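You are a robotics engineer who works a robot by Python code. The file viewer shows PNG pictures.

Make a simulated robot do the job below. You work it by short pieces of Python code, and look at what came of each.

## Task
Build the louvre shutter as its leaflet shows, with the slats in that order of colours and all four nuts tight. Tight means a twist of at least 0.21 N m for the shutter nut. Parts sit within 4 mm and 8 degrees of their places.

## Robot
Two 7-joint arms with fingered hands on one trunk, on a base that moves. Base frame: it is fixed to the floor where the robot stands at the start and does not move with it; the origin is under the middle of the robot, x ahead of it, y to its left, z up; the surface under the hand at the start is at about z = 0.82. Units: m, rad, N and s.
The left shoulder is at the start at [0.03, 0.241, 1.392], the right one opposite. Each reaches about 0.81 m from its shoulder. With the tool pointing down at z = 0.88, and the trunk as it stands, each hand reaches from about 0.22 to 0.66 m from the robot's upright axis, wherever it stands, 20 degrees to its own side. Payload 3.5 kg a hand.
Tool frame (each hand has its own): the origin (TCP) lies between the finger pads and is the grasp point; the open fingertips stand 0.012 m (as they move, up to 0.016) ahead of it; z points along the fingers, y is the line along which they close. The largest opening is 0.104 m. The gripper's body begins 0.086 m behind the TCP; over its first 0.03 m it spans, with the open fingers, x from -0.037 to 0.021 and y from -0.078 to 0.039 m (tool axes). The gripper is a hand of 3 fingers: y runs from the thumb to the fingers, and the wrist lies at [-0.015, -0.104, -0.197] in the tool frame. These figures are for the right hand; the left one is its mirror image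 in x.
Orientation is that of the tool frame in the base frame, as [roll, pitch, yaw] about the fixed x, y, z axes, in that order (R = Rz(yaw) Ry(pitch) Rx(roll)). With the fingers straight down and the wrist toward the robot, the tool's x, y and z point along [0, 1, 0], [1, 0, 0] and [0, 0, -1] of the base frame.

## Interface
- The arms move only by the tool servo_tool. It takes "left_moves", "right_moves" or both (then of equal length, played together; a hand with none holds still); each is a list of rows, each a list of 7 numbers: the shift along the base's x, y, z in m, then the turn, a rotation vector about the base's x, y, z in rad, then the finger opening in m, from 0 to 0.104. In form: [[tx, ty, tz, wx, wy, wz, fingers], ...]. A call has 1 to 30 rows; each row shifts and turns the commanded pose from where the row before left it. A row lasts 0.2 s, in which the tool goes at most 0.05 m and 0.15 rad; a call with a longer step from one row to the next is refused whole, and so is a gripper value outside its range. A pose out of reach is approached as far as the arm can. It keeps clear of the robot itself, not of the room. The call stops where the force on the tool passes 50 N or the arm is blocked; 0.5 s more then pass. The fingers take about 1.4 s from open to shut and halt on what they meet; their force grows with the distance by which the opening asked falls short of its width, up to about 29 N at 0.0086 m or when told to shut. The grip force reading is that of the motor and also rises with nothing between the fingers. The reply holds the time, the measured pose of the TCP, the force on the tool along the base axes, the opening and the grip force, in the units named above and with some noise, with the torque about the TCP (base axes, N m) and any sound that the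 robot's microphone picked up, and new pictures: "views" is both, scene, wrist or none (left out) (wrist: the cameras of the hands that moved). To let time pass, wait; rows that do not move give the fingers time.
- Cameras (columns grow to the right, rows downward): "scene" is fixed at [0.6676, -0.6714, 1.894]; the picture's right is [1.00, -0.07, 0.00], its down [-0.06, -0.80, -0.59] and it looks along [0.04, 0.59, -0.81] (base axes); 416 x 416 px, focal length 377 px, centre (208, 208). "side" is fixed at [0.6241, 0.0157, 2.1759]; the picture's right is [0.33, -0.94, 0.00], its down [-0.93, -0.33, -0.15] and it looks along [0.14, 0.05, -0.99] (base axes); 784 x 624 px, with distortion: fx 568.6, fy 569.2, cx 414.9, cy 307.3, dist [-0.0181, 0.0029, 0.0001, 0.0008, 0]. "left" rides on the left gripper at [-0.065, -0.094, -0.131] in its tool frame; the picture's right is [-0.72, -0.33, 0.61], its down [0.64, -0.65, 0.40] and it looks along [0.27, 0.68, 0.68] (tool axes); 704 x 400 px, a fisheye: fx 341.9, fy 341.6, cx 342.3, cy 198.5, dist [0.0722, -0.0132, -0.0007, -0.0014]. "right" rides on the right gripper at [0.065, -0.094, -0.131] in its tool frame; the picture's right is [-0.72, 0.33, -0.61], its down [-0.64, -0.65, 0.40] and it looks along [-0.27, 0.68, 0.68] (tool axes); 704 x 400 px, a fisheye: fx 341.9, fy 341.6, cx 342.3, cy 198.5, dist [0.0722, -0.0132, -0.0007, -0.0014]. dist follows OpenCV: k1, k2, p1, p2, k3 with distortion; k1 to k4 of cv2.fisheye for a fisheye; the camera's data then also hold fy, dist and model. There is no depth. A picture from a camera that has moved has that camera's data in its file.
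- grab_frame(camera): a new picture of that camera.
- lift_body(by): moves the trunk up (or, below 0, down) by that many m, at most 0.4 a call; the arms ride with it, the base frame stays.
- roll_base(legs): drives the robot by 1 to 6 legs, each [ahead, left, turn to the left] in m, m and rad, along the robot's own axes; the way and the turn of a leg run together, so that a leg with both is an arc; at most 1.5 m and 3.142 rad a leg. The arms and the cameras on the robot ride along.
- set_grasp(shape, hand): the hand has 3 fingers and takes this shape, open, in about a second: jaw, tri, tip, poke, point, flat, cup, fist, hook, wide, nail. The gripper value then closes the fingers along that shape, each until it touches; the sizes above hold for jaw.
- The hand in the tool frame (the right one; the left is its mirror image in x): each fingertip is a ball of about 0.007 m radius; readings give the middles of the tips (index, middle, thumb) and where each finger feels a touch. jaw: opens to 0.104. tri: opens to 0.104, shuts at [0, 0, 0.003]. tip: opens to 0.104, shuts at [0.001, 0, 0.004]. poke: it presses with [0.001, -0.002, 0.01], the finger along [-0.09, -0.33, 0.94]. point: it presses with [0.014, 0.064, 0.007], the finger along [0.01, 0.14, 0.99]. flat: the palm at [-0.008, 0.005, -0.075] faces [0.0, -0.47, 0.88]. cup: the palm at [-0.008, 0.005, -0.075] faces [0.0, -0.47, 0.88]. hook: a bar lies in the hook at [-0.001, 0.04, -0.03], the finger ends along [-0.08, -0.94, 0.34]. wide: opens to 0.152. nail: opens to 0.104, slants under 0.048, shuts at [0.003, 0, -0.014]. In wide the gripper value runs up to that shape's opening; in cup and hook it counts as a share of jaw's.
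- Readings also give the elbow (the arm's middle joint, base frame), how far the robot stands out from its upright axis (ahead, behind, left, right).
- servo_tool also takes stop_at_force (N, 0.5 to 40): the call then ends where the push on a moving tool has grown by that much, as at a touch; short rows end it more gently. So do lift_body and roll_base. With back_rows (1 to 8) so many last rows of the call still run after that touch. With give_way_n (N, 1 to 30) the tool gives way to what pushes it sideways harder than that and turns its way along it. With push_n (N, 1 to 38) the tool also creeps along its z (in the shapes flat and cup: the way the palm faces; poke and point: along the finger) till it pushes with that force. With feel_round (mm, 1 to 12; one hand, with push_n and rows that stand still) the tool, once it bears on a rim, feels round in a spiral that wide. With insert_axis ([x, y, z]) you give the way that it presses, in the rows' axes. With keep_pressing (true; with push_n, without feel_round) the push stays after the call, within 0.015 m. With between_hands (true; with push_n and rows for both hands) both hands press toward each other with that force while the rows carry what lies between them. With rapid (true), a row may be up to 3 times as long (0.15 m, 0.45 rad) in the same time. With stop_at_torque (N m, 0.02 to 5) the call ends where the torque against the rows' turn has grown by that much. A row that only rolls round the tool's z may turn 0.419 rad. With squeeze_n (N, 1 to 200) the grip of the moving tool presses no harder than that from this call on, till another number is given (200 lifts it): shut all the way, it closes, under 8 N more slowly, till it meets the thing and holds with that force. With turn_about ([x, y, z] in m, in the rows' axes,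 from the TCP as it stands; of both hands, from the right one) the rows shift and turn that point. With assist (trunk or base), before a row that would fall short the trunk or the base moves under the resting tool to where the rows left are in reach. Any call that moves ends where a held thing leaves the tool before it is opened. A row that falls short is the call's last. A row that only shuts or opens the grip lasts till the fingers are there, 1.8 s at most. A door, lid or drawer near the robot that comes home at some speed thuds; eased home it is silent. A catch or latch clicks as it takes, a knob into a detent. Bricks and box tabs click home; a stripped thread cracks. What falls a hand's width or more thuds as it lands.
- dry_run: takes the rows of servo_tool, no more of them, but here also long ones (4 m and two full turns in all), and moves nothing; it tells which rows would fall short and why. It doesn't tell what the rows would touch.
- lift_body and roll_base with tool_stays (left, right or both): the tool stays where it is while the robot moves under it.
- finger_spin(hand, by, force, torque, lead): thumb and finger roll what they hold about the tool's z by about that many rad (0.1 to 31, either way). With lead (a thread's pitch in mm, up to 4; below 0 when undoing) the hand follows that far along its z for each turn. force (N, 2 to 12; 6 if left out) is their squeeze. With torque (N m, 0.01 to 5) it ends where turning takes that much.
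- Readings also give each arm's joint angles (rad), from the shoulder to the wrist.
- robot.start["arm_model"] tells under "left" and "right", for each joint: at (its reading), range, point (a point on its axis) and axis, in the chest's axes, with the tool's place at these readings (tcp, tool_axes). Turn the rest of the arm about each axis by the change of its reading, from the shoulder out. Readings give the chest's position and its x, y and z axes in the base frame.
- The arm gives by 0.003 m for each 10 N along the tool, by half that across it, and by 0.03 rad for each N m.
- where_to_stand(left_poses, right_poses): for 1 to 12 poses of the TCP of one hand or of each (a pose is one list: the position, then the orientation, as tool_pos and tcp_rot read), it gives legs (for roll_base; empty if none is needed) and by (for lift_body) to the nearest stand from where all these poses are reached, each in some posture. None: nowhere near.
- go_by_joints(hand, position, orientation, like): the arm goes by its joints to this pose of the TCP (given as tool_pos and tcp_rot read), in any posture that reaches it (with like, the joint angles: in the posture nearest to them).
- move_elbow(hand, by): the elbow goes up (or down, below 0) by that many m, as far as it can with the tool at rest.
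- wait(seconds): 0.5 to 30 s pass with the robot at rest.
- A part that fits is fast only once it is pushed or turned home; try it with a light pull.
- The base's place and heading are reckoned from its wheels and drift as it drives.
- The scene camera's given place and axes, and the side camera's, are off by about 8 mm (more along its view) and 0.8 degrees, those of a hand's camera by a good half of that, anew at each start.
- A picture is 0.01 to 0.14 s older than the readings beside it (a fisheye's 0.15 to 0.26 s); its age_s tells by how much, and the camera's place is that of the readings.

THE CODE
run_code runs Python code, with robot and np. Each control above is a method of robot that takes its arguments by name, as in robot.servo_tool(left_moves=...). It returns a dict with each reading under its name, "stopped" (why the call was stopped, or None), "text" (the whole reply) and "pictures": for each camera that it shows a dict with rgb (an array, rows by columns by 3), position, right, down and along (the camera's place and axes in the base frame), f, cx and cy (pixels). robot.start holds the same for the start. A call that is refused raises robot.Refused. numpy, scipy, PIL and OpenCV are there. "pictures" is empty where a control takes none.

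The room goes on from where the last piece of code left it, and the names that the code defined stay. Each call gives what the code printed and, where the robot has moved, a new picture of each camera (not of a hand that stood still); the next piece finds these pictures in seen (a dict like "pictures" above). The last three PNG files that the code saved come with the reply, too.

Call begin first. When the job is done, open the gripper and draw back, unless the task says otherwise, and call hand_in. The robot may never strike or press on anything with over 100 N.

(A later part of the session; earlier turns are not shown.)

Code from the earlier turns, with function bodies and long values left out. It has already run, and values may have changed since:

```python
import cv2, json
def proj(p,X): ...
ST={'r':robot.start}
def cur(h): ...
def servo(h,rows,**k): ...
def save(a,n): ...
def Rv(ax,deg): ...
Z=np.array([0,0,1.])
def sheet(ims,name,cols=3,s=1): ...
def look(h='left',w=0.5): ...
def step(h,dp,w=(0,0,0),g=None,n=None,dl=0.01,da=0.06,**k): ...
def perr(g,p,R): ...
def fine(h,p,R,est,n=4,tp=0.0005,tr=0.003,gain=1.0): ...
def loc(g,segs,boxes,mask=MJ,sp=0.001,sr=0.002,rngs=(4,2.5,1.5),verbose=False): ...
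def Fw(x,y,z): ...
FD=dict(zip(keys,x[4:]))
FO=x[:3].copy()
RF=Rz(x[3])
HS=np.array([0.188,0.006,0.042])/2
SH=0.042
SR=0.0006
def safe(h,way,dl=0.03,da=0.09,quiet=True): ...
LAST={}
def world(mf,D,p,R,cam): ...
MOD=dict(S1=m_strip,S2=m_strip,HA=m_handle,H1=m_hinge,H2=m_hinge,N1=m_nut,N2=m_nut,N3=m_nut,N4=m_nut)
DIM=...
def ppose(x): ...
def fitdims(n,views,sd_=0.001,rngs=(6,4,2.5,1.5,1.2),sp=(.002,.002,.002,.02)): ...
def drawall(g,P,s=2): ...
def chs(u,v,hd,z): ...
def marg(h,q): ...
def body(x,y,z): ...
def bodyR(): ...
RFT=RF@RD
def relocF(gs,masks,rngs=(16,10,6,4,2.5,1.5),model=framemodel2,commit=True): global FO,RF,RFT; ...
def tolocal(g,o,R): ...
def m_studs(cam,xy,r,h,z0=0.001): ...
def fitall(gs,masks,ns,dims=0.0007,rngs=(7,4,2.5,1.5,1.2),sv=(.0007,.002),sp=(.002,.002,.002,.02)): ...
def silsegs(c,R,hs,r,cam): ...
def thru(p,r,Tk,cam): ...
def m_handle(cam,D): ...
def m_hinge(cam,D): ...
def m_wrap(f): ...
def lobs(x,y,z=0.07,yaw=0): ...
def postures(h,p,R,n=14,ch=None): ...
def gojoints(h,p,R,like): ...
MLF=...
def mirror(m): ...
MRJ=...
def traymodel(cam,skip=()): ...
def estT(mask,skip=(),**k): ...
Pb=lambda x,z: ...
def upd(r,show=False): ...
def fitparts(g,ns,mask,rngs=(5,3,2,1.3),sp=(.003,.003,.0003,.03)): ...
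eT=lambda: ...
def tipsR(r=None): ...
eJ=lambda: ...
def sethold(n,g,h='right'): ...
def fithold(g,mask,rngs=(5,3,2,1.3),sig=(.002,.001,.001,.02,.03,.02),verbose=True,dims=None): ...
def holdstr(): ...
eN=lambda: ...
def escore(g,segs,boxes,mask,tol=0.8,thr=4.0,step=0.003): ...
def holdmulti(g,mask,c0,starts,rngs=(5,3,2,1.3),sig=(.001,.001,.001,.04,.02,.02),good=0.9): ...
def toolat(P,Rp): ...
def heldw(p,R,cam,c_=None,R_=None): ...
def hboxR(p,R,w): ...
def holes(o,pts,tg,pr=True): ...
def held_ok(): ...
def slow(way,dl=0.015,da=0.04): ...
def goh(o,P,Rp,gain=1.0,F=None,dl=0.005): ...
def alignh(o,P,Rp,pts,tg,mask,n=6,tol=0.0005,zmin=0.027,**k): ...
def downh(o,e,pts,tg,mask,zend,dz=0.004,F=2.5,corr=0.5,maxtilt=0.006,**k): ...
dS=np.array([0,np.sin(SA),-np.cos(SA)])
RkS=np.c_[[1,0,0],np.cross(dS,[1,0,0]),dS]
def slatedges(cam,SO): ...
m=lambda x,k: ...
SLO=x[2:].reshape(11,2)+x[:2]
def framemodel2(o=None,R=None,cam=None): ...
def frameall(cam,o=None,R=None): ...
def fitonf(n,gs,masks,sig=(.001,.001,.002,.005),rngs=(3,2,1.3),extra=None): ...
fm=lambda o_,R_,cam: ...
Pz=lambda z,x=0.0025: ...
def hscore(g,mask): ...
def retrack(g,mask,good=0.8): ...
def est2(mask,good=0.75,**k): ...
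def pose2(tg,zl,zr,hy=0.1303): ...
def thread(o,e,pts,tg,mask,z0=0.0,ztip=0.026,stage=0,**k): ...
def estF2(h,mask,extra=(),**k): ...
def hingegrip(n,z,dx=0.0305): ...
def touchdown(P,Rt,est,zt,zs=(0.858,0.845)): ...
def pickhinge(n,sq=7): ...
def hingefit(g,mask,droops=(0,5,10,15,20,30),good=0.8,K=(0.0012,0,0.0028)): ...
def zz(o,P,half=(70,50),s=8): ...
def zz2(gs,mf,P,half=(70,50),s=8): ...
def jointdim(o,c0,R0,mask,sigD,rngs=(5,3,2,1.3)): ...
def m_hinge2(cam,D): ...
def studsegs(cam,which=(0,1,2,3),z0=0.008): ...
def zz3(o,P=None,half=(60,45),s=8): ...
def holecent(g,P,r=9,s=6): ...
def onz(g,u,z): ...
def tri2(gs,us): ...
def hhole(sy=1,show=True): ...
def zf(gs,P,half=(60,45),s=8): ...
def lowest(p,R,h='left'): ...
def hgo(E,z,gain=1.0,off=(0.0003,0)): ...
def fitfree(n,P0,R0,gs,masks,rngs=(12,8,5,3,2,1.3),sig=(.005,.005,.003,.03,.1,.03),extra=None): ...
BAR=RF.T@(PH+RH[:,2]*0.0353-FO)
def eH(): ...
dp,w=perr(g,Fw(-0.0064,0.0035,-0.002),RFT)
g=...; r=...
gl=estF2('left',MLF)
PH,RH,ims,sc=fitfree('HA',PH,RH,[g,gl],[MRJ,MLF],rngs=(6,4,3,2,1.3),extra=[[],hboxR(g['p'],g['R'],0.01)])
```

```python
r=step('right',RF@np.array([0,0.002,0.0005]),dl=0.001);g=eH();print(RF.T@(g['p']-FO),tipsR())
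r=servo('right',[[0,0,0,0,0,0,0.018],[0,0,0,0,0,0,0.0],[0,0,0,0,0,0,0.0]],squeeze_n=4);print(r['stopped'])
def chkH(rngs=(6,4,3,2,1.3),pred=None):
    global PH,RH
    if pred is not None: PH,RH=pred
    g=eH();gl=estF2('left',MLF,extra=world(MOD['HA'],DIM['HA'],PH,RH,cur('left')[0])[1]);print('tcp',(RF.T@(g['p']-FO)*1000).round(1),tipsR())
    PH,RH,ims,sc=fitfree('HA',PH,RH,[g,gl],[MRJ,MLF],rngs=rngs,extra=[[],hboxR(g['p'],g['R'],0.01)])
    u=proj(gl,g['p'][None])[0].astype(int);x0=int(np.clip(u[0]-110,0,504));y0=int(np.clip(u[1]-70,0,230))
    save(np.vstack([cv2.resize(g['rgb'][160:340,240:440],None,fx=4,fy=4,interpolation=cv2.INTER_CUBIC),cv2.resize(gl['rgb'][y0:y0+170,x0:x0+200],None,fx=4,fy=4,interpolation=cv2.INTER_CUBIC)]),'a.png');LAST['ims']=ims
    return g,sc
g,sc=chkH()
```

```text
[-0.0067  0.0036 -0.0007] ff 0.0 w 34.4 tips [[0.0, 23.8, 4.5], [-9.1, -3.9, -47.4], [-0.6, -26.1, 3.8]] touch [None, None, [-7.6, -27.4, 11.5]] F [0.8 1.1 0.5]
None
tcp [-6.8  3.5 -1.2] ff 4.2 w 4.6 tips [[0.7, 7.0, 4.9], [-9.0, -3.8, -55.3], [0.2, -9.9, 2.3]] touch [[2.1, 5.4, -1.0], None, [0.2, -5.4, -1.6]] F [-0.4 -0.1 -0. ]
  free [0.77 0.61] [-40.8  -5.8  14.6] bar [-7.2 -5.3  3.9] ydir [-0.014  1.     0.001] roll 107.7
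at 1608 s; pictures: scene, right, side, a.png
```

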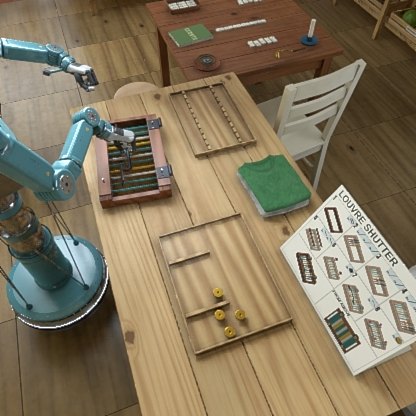

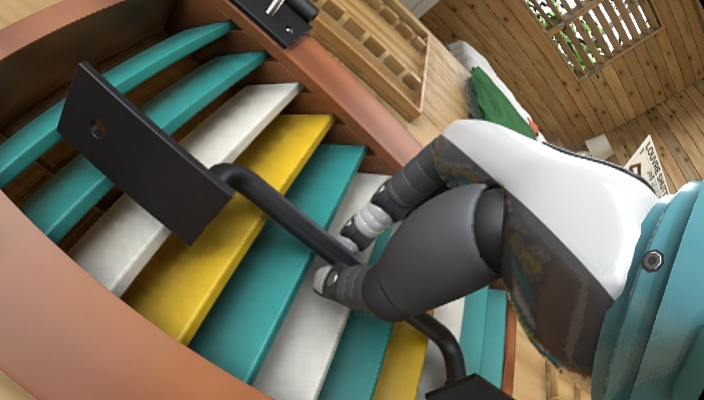

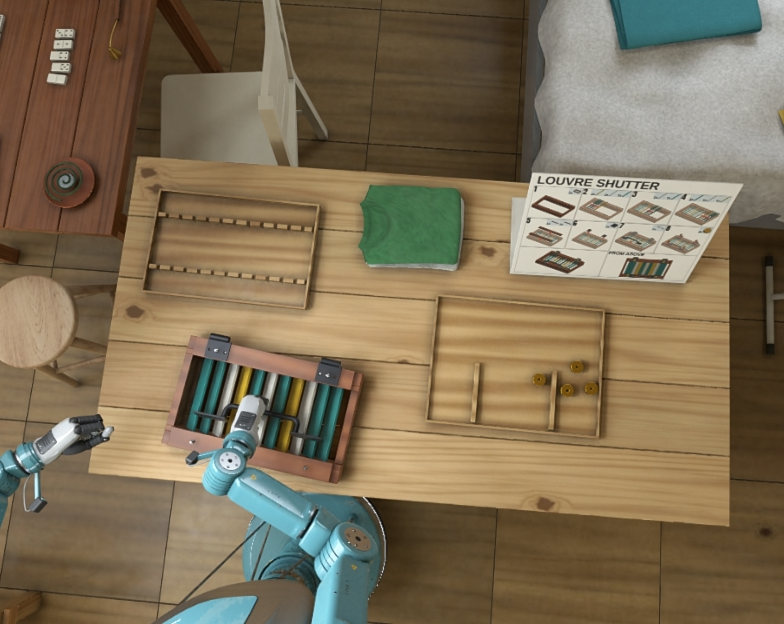

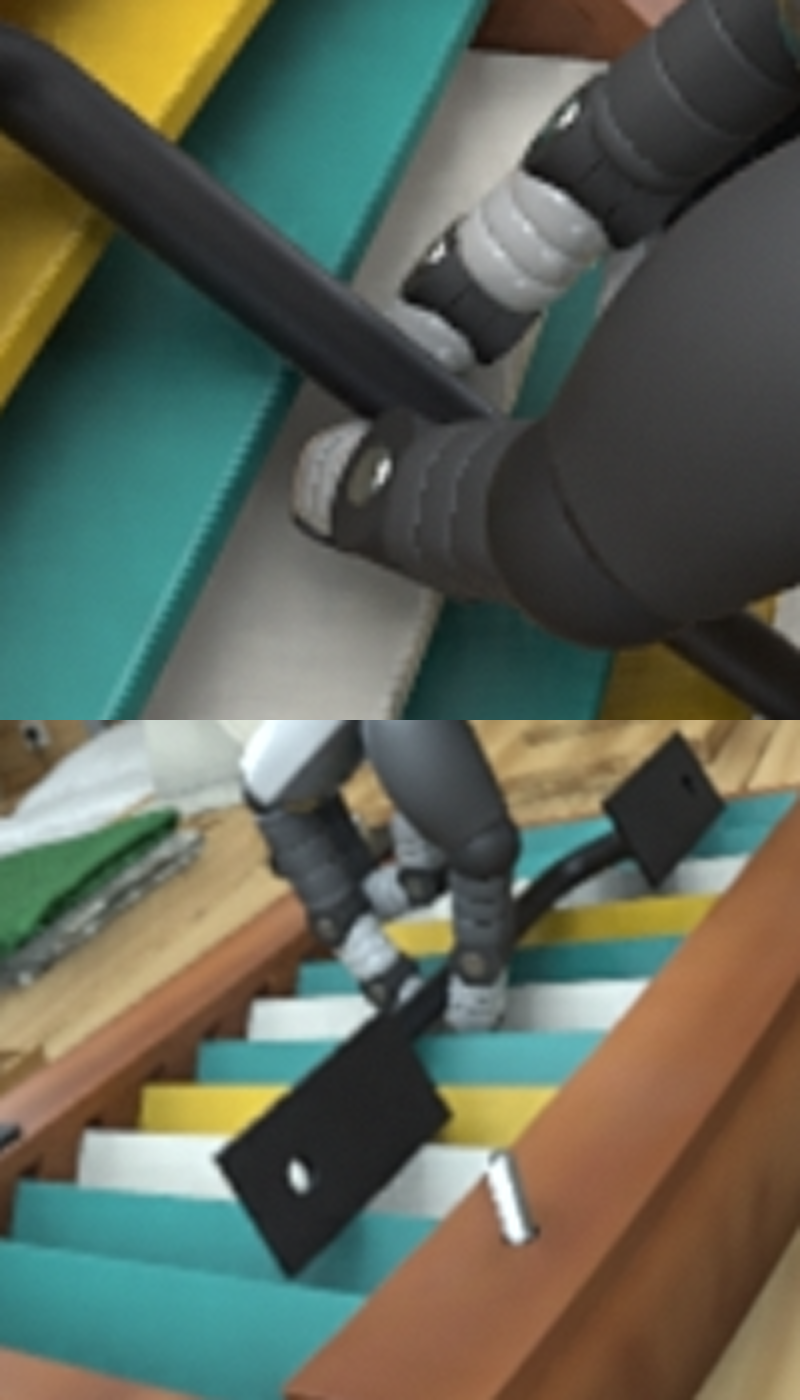

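```python
def predH(bar,roll):
    R=RF@Rv([0,1,0],roll);return Fw(*bar)-R[:,2]*0.0353,R
def arcpred(g,off=(-0.0004,0.0051)):
    t=RF.T@(g['p']-FO);b=np.array([t[0]+off[0],-0.0055,t[2]+off[1]]);a=np.degrees(np.arcsin(np.clip((b[2]+0.003)/0.0392,-1,1)));return b,115.7-a
r=step('right',RF@np.array([-0.002,0,0.012]),dl=0.0015,stop_at_force=4);print(r['stopped'])
g=eH();b,roll=arcpred(g);print(b,roll)
g,sc=chkH(rngs=(14,10,6,4,3,2,1.3),pred=predH(b,roll));sheet(LAST['ims'],'b.png',1)
```

```text
None
[-0.0076 -0.0055  0.0165] 85.85733503935933
tcp [-7.2  4.2 11.3] ff 4.3 w 3.3 tips [[0.4, 7.7, 3.4], [-9.0, -3.8, -55.3], [-0.1, -9.2, 2.6]] touch [[2.0, 5.2, -3.6], None, [-0.4, -5.8, -4.0]] F [-0.3 -0.2 -1.6]
  free [0.62 0.69] [-42.4  -4.9  13.5] bar [-7.3 -5.  17.3] ydir [0.003 1.    0.002] roll 84.0
at 1612 s; pictures: scene, right, side, a.png, b.png
```

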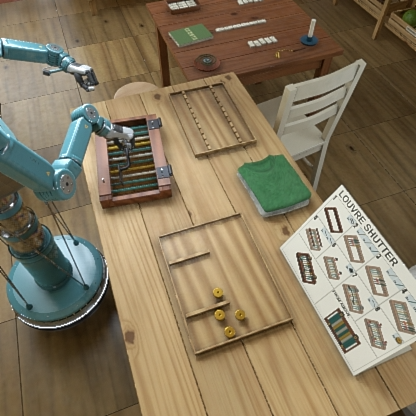

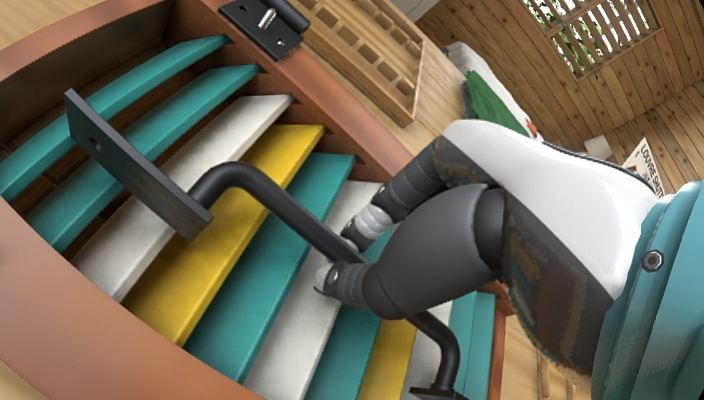

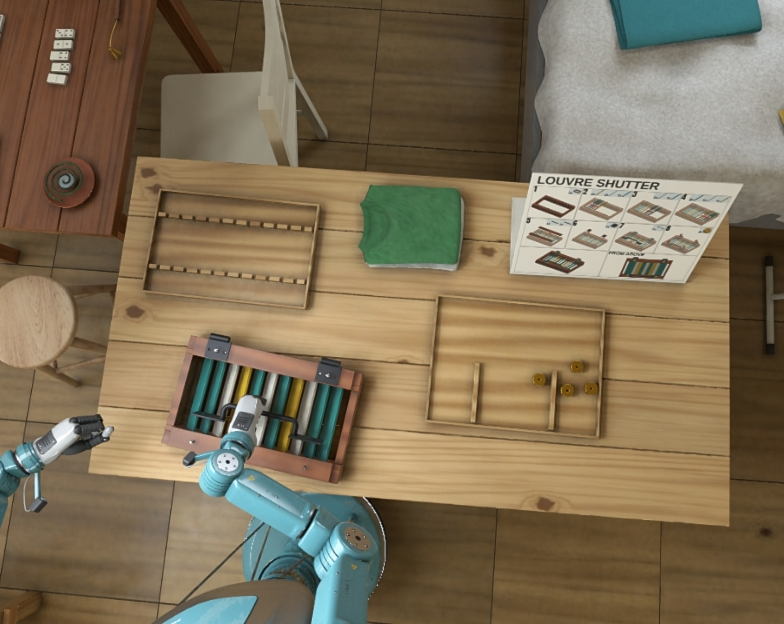

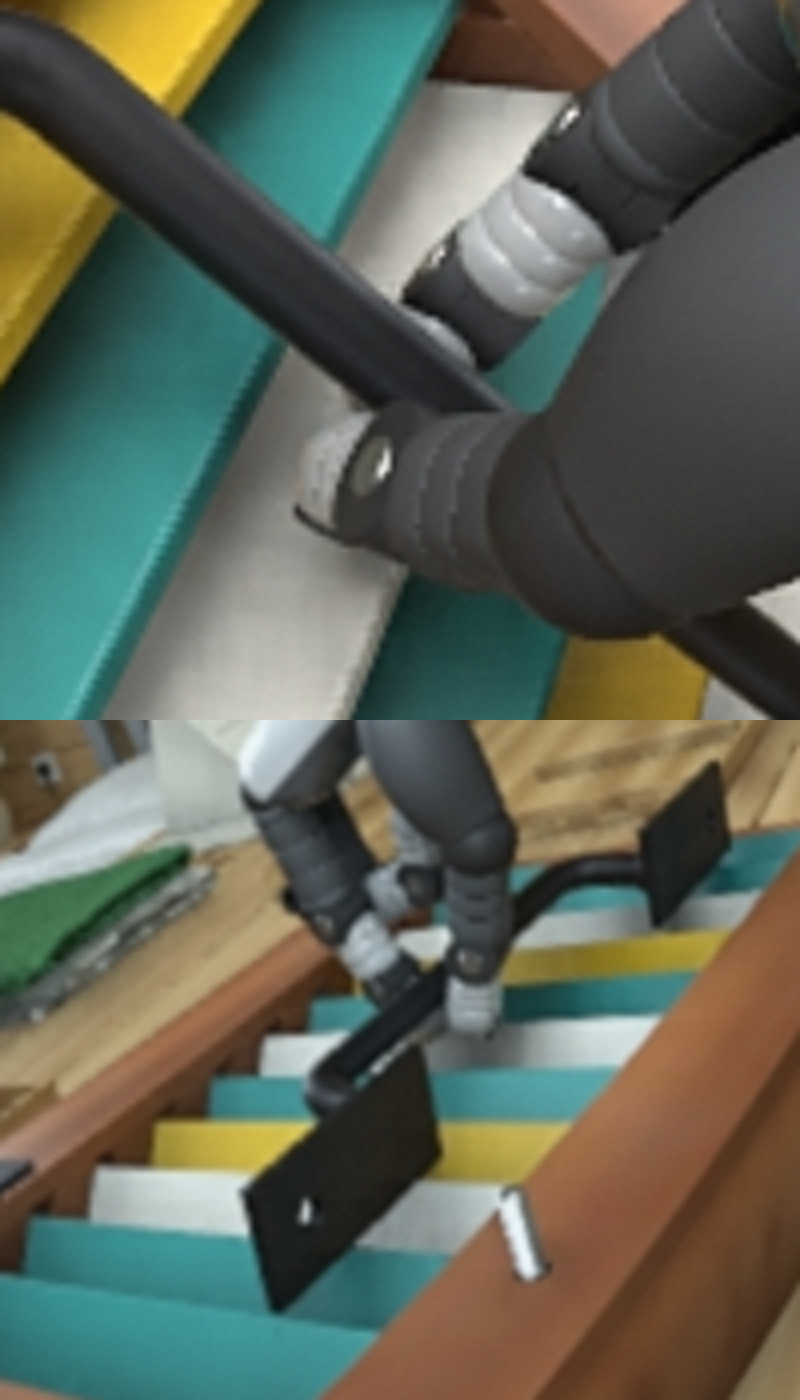

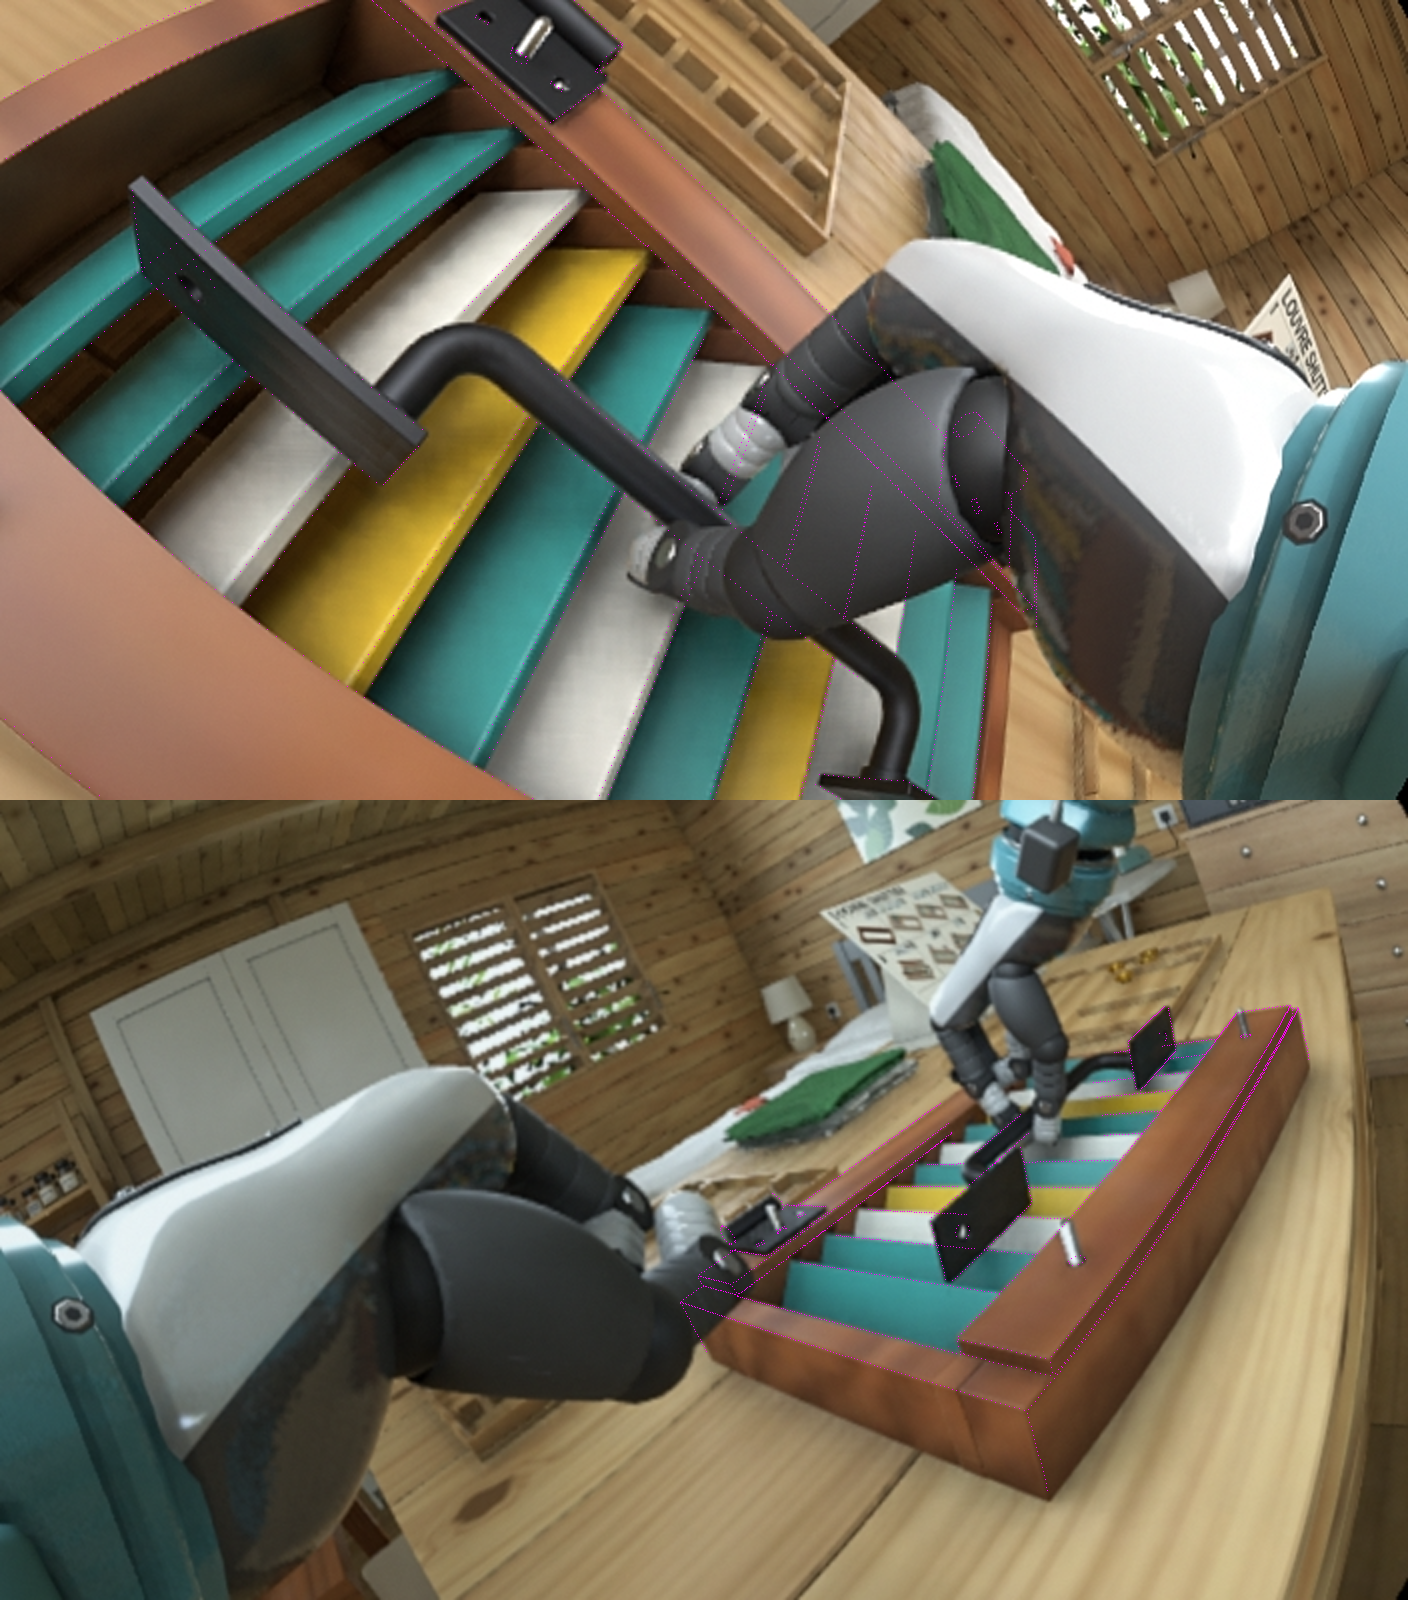

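```python
r=step('right',RF@np.array([-0.008,0,0.011]),dl=0.0015,stop_at_force=4);print(r['stopped'])
g=eH();b,roll=arcpred(g,(0,0.0065));print(b,roll)
g,sc=chkH(rngs=(14,10,6,4,3,2,1.3),pred=predH(b,roll));sheet(LAST['ims'],'b.png',1)
```

```text
None
[-0.0167 -0.0055  0.028 ] 63.48278817661401
tcp [-16.8   4.1  22. ] ff 3.7 w 2.8 tips [[1.2, 5.3, 3.5], [-9.0, -3.8, -55.3], [1.0, -8.0, 2.3]] touch [[1.3, 4.6, -4.8], None, [0.9, -5.0, -5.9]] F [-0.1 -0.1 -1.5]
  free [0.48 0.68] [-45.7  -3.6  10.9] bar [-16.4  -4.5  30.7] ydir [0.018 1.    0.018] roll 56.0
at 1616 s; pictures: scene, right, side, a.png, b.png
```

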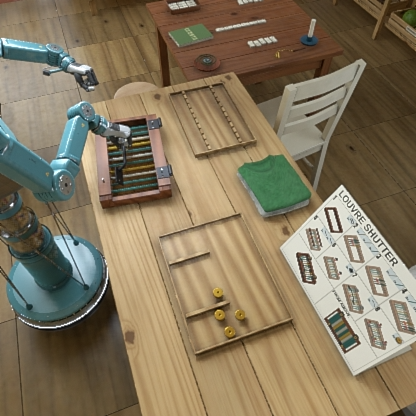

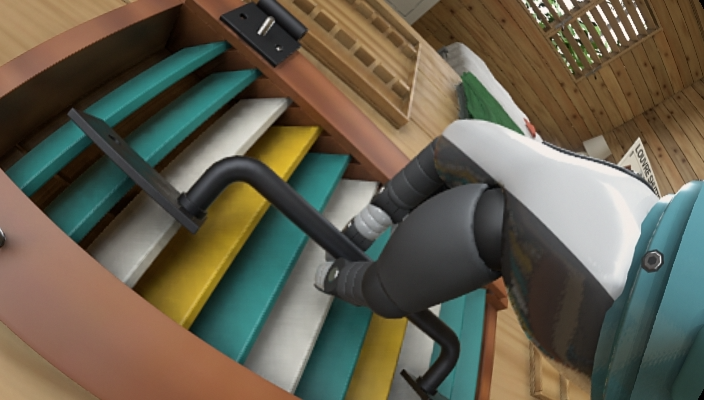

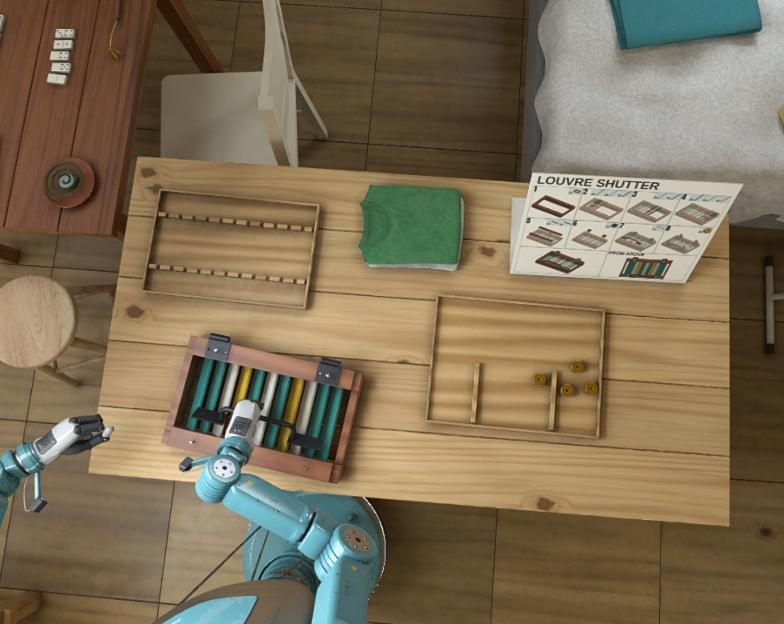

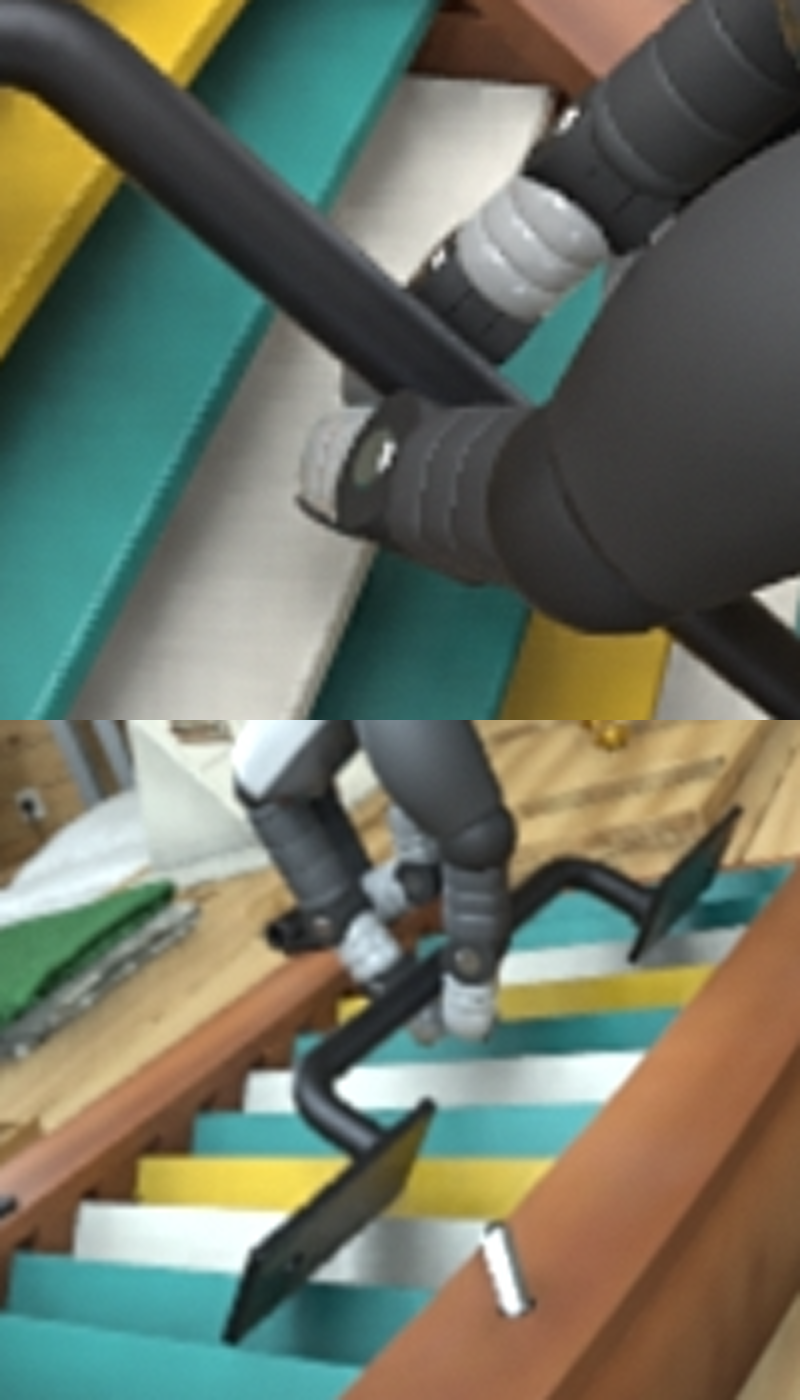

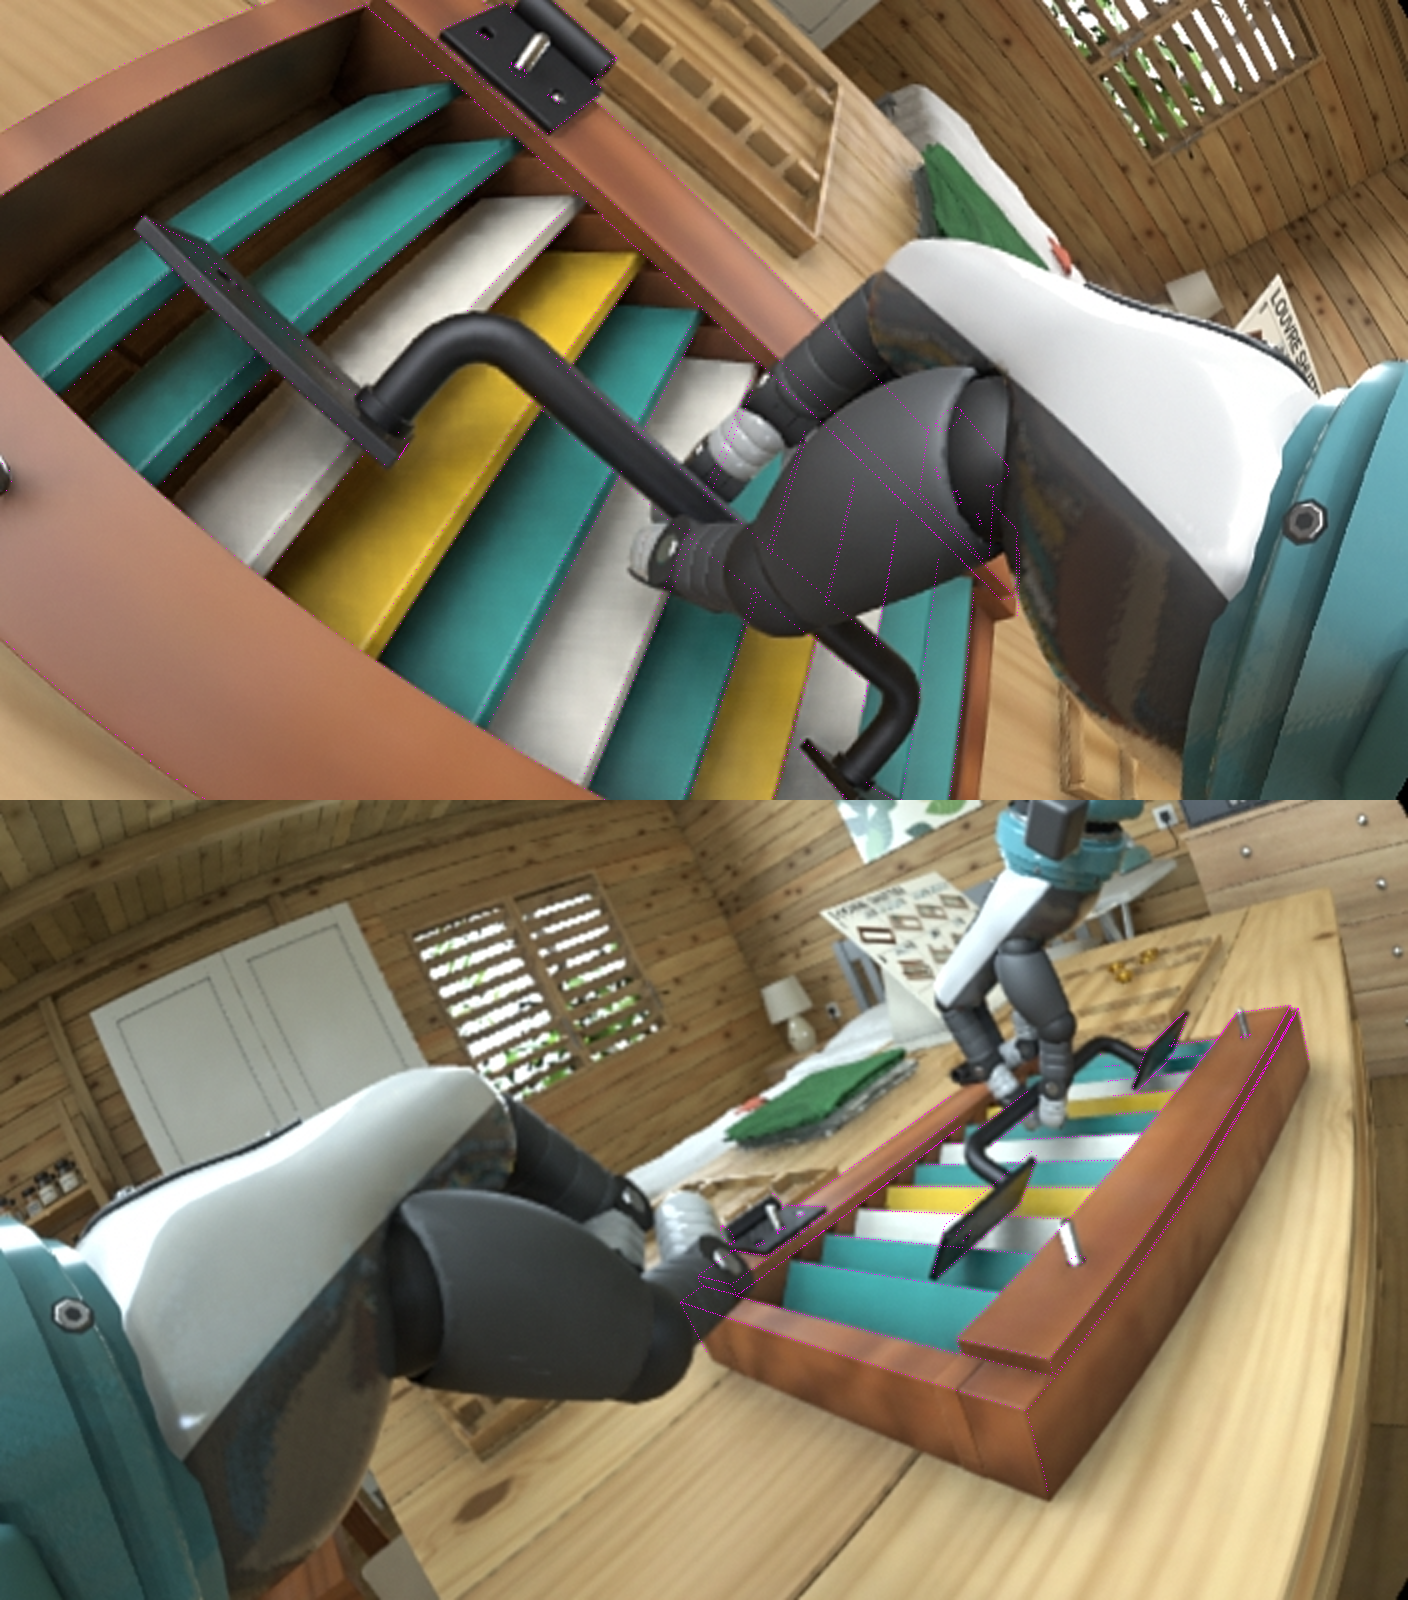

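```python
g,sc=chkH(rngs=(6,4,3,2,1.3));sheet(LAST['ims'],'b.png',1)
```

```text
tcp [-16.7   4.1  22. ] ff 4.1 w 2.8 tips [[1.2, 5.3, 3.5], [-9.0, -3.8, -55.3], [1.0, -8.0, 2.3]] touch [[1.4, 4.7, -4.7], None, [0.8, -5.3, -6.2]] F [-0.4 -0.1 -1.1]
  free [0.58 0.96] [-44.1  -3.8   9.7] bar [-16.3  -4.7  31.5] ydir [ 0.033  0.999 -0.   ] roll 52.0
at 1617 s; pictures: scene, side, a.png, b.png
```

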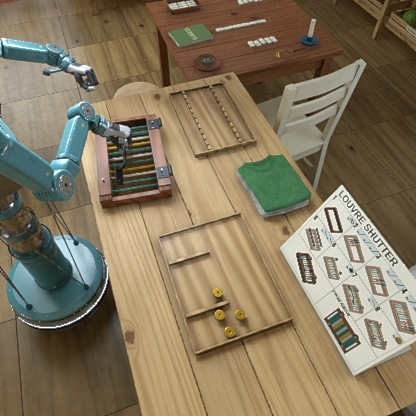

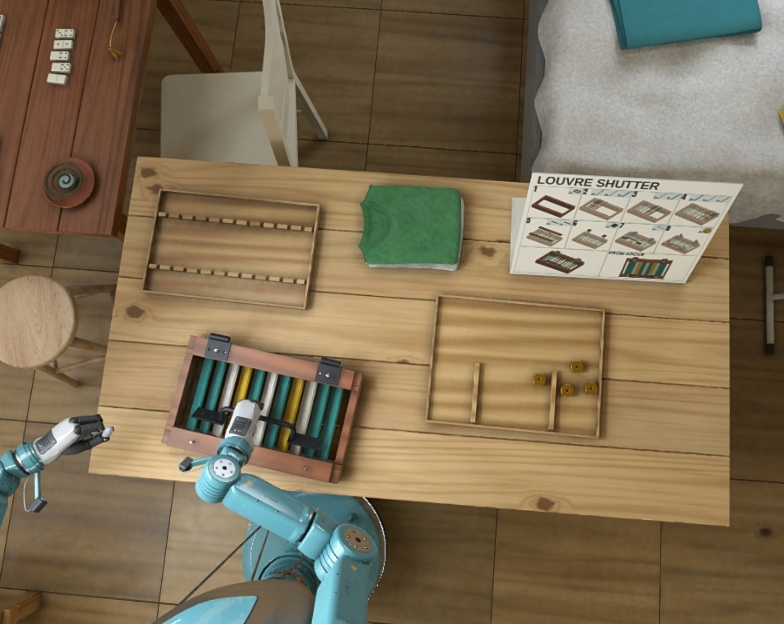

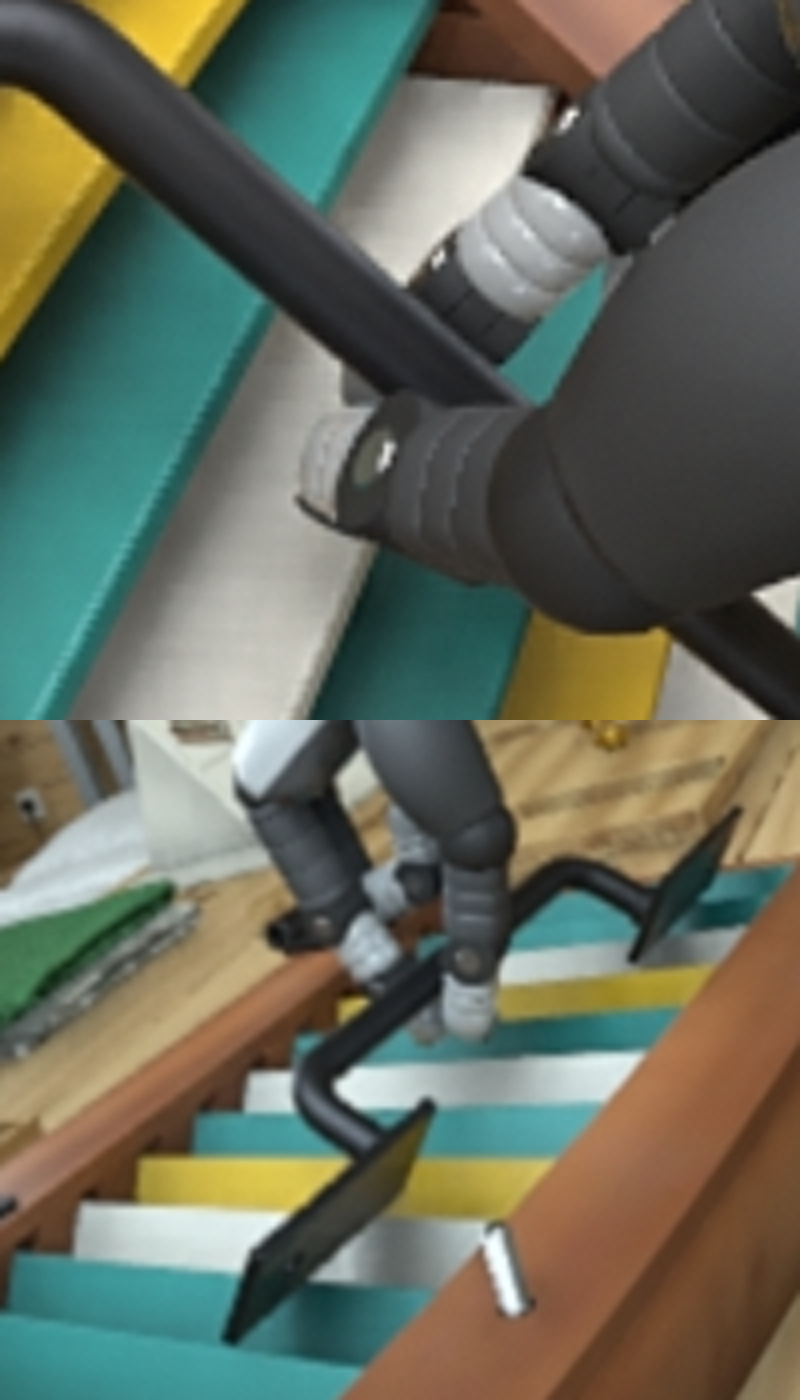

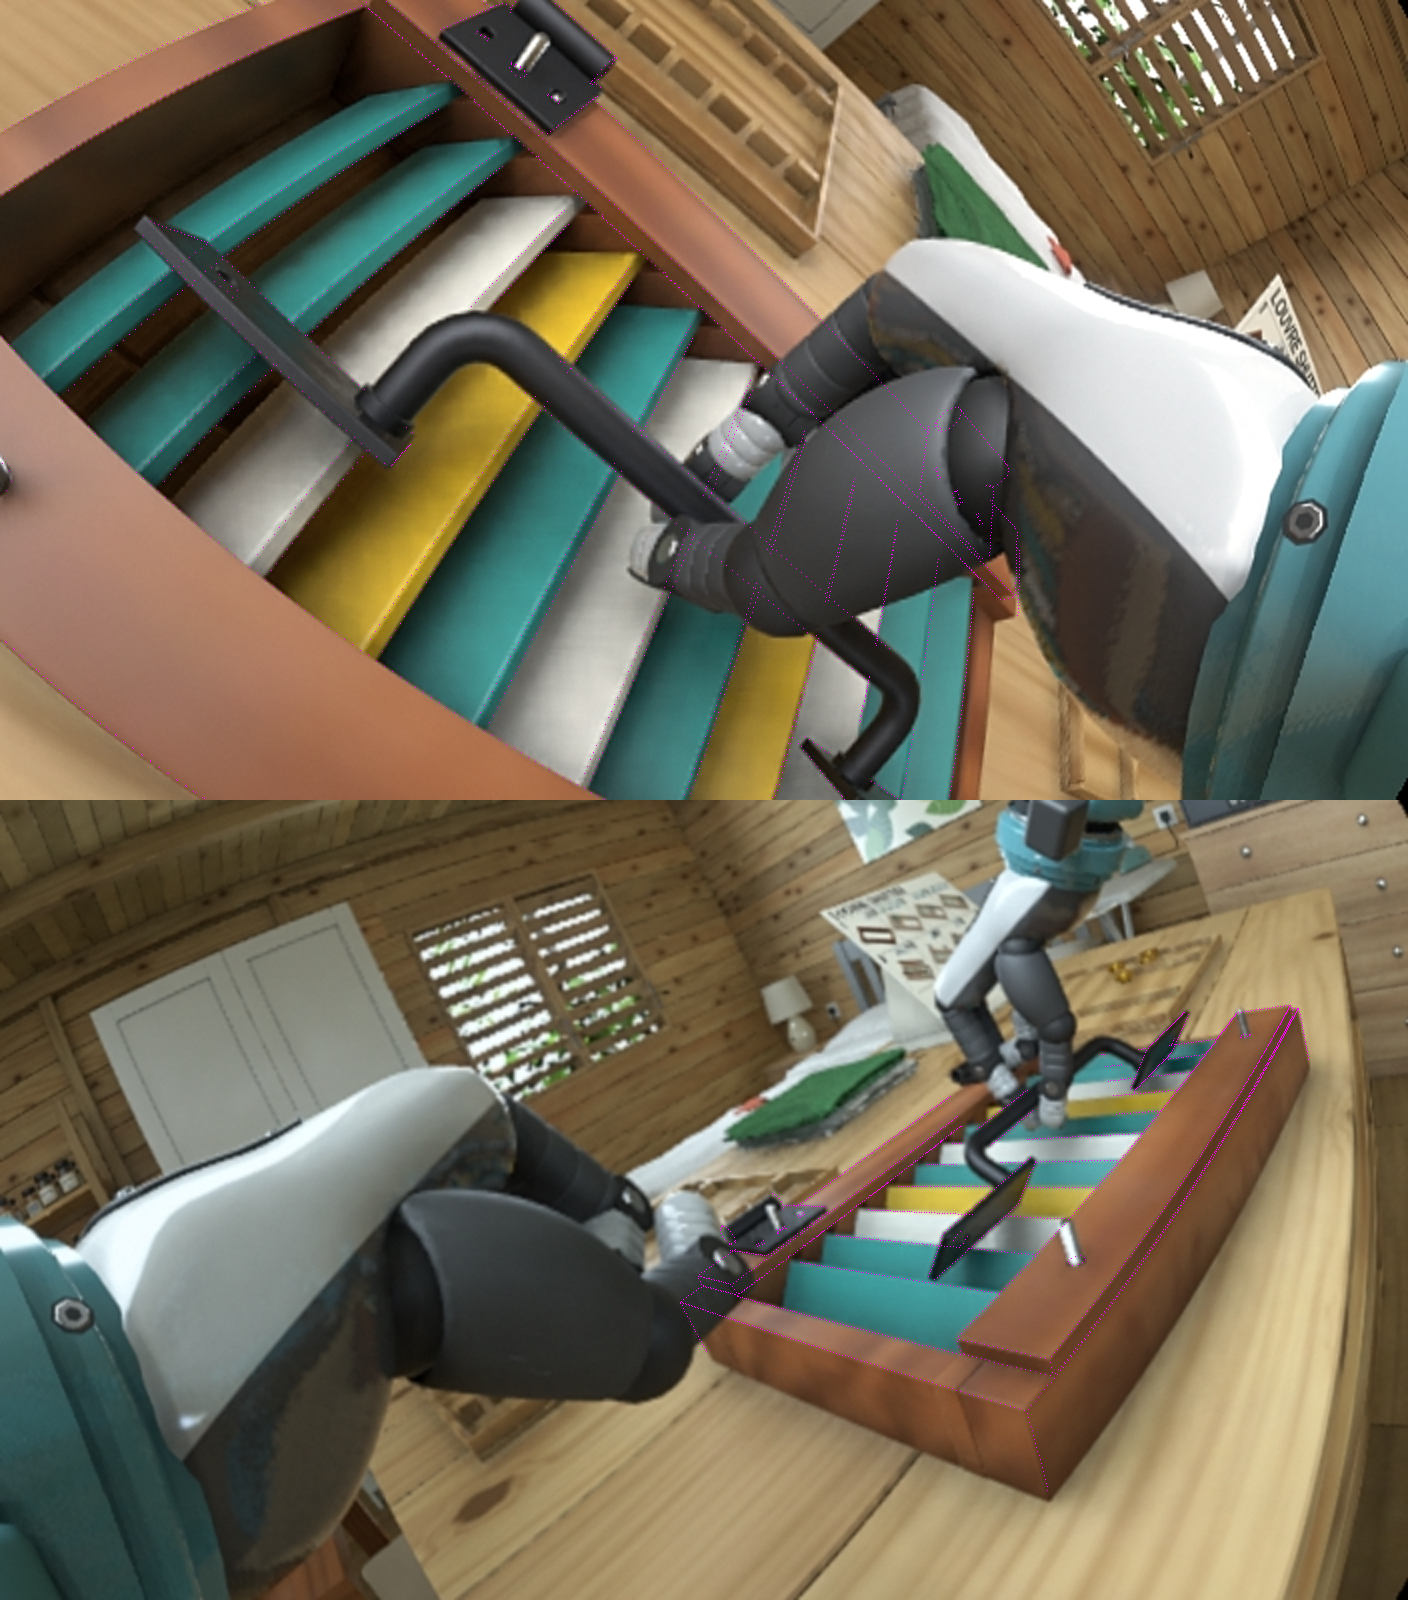

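```python
r=step('right',RF@np.array([-0.008,0,0.0028]),dl=0.0015,stop_at_force=4);print(r['stopped'])
r=step('right',RF@np.array([-0.009,0,0.001]),dl=0.0015,stop_at_force=4);print(r['stopped'])
g=eH();t=RF.T@(g['p']-FO);best=None
gl=estF2('left',MLF)
def multi(g,gl,b,rolls,yaws=(-2,)):
    best=None
    for roll in rolls:
        for yaw in yaws:
            R=RF@Rv(Z,yaw)@Rv([0,1,0],roll);res=fitfree('HA',Fw(*b)-R[:,2]*0.0353,R,[g,gl],[MRJ,MLF],rngs=(9,6,4,3,2,1.3),extra=[[],hboxR(g['p'],g['R'],0.01)])
            if best is None or sum(res[3])>sum(best[3]): best=res
            if sum(best[3])>1.5: return best
    return best
PH,RH,ims,sc=multi(g,gl,[t[0]+0.0004,-0.0047,t[2]+0.0095],(28,36,20,44));sheet(ims,'b.png',1);print(t,tipsR())
```

```text
None
None
  free [0.38 0.49] [-49.3  -2.5   5.8] bar [-32.9  -3.3  37. ] ydir [0.032 0.999 0.009] roll 27.8
  free [0.42 0.56] [-52.9  -2.4   7.2] bar [-31.3  -3.3  35.1] ydir [-0.     0.999  0.032] roll 37.8
  free [0.76 0.9 ] [-38.5  -2.7   2. ] bar [-33.4  -3.2  37. ] ydir [0.029 1.    0.01 ] roll 8.4
[-0.0331  0.0052  0.0258] ff 3.5 w 1.8 tips [[2.5, 5.8, 3.2], [-9.0, -3.8, -55.3], [0.7, -7.9, 2.1]] touch [[1.7, 2.9, -4.0], None, [0.9, -3.5, -5.0]] F [ 0.3 -0.2 -2. ]
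at 1622 s; pictures: scene, right, side, b.png
```

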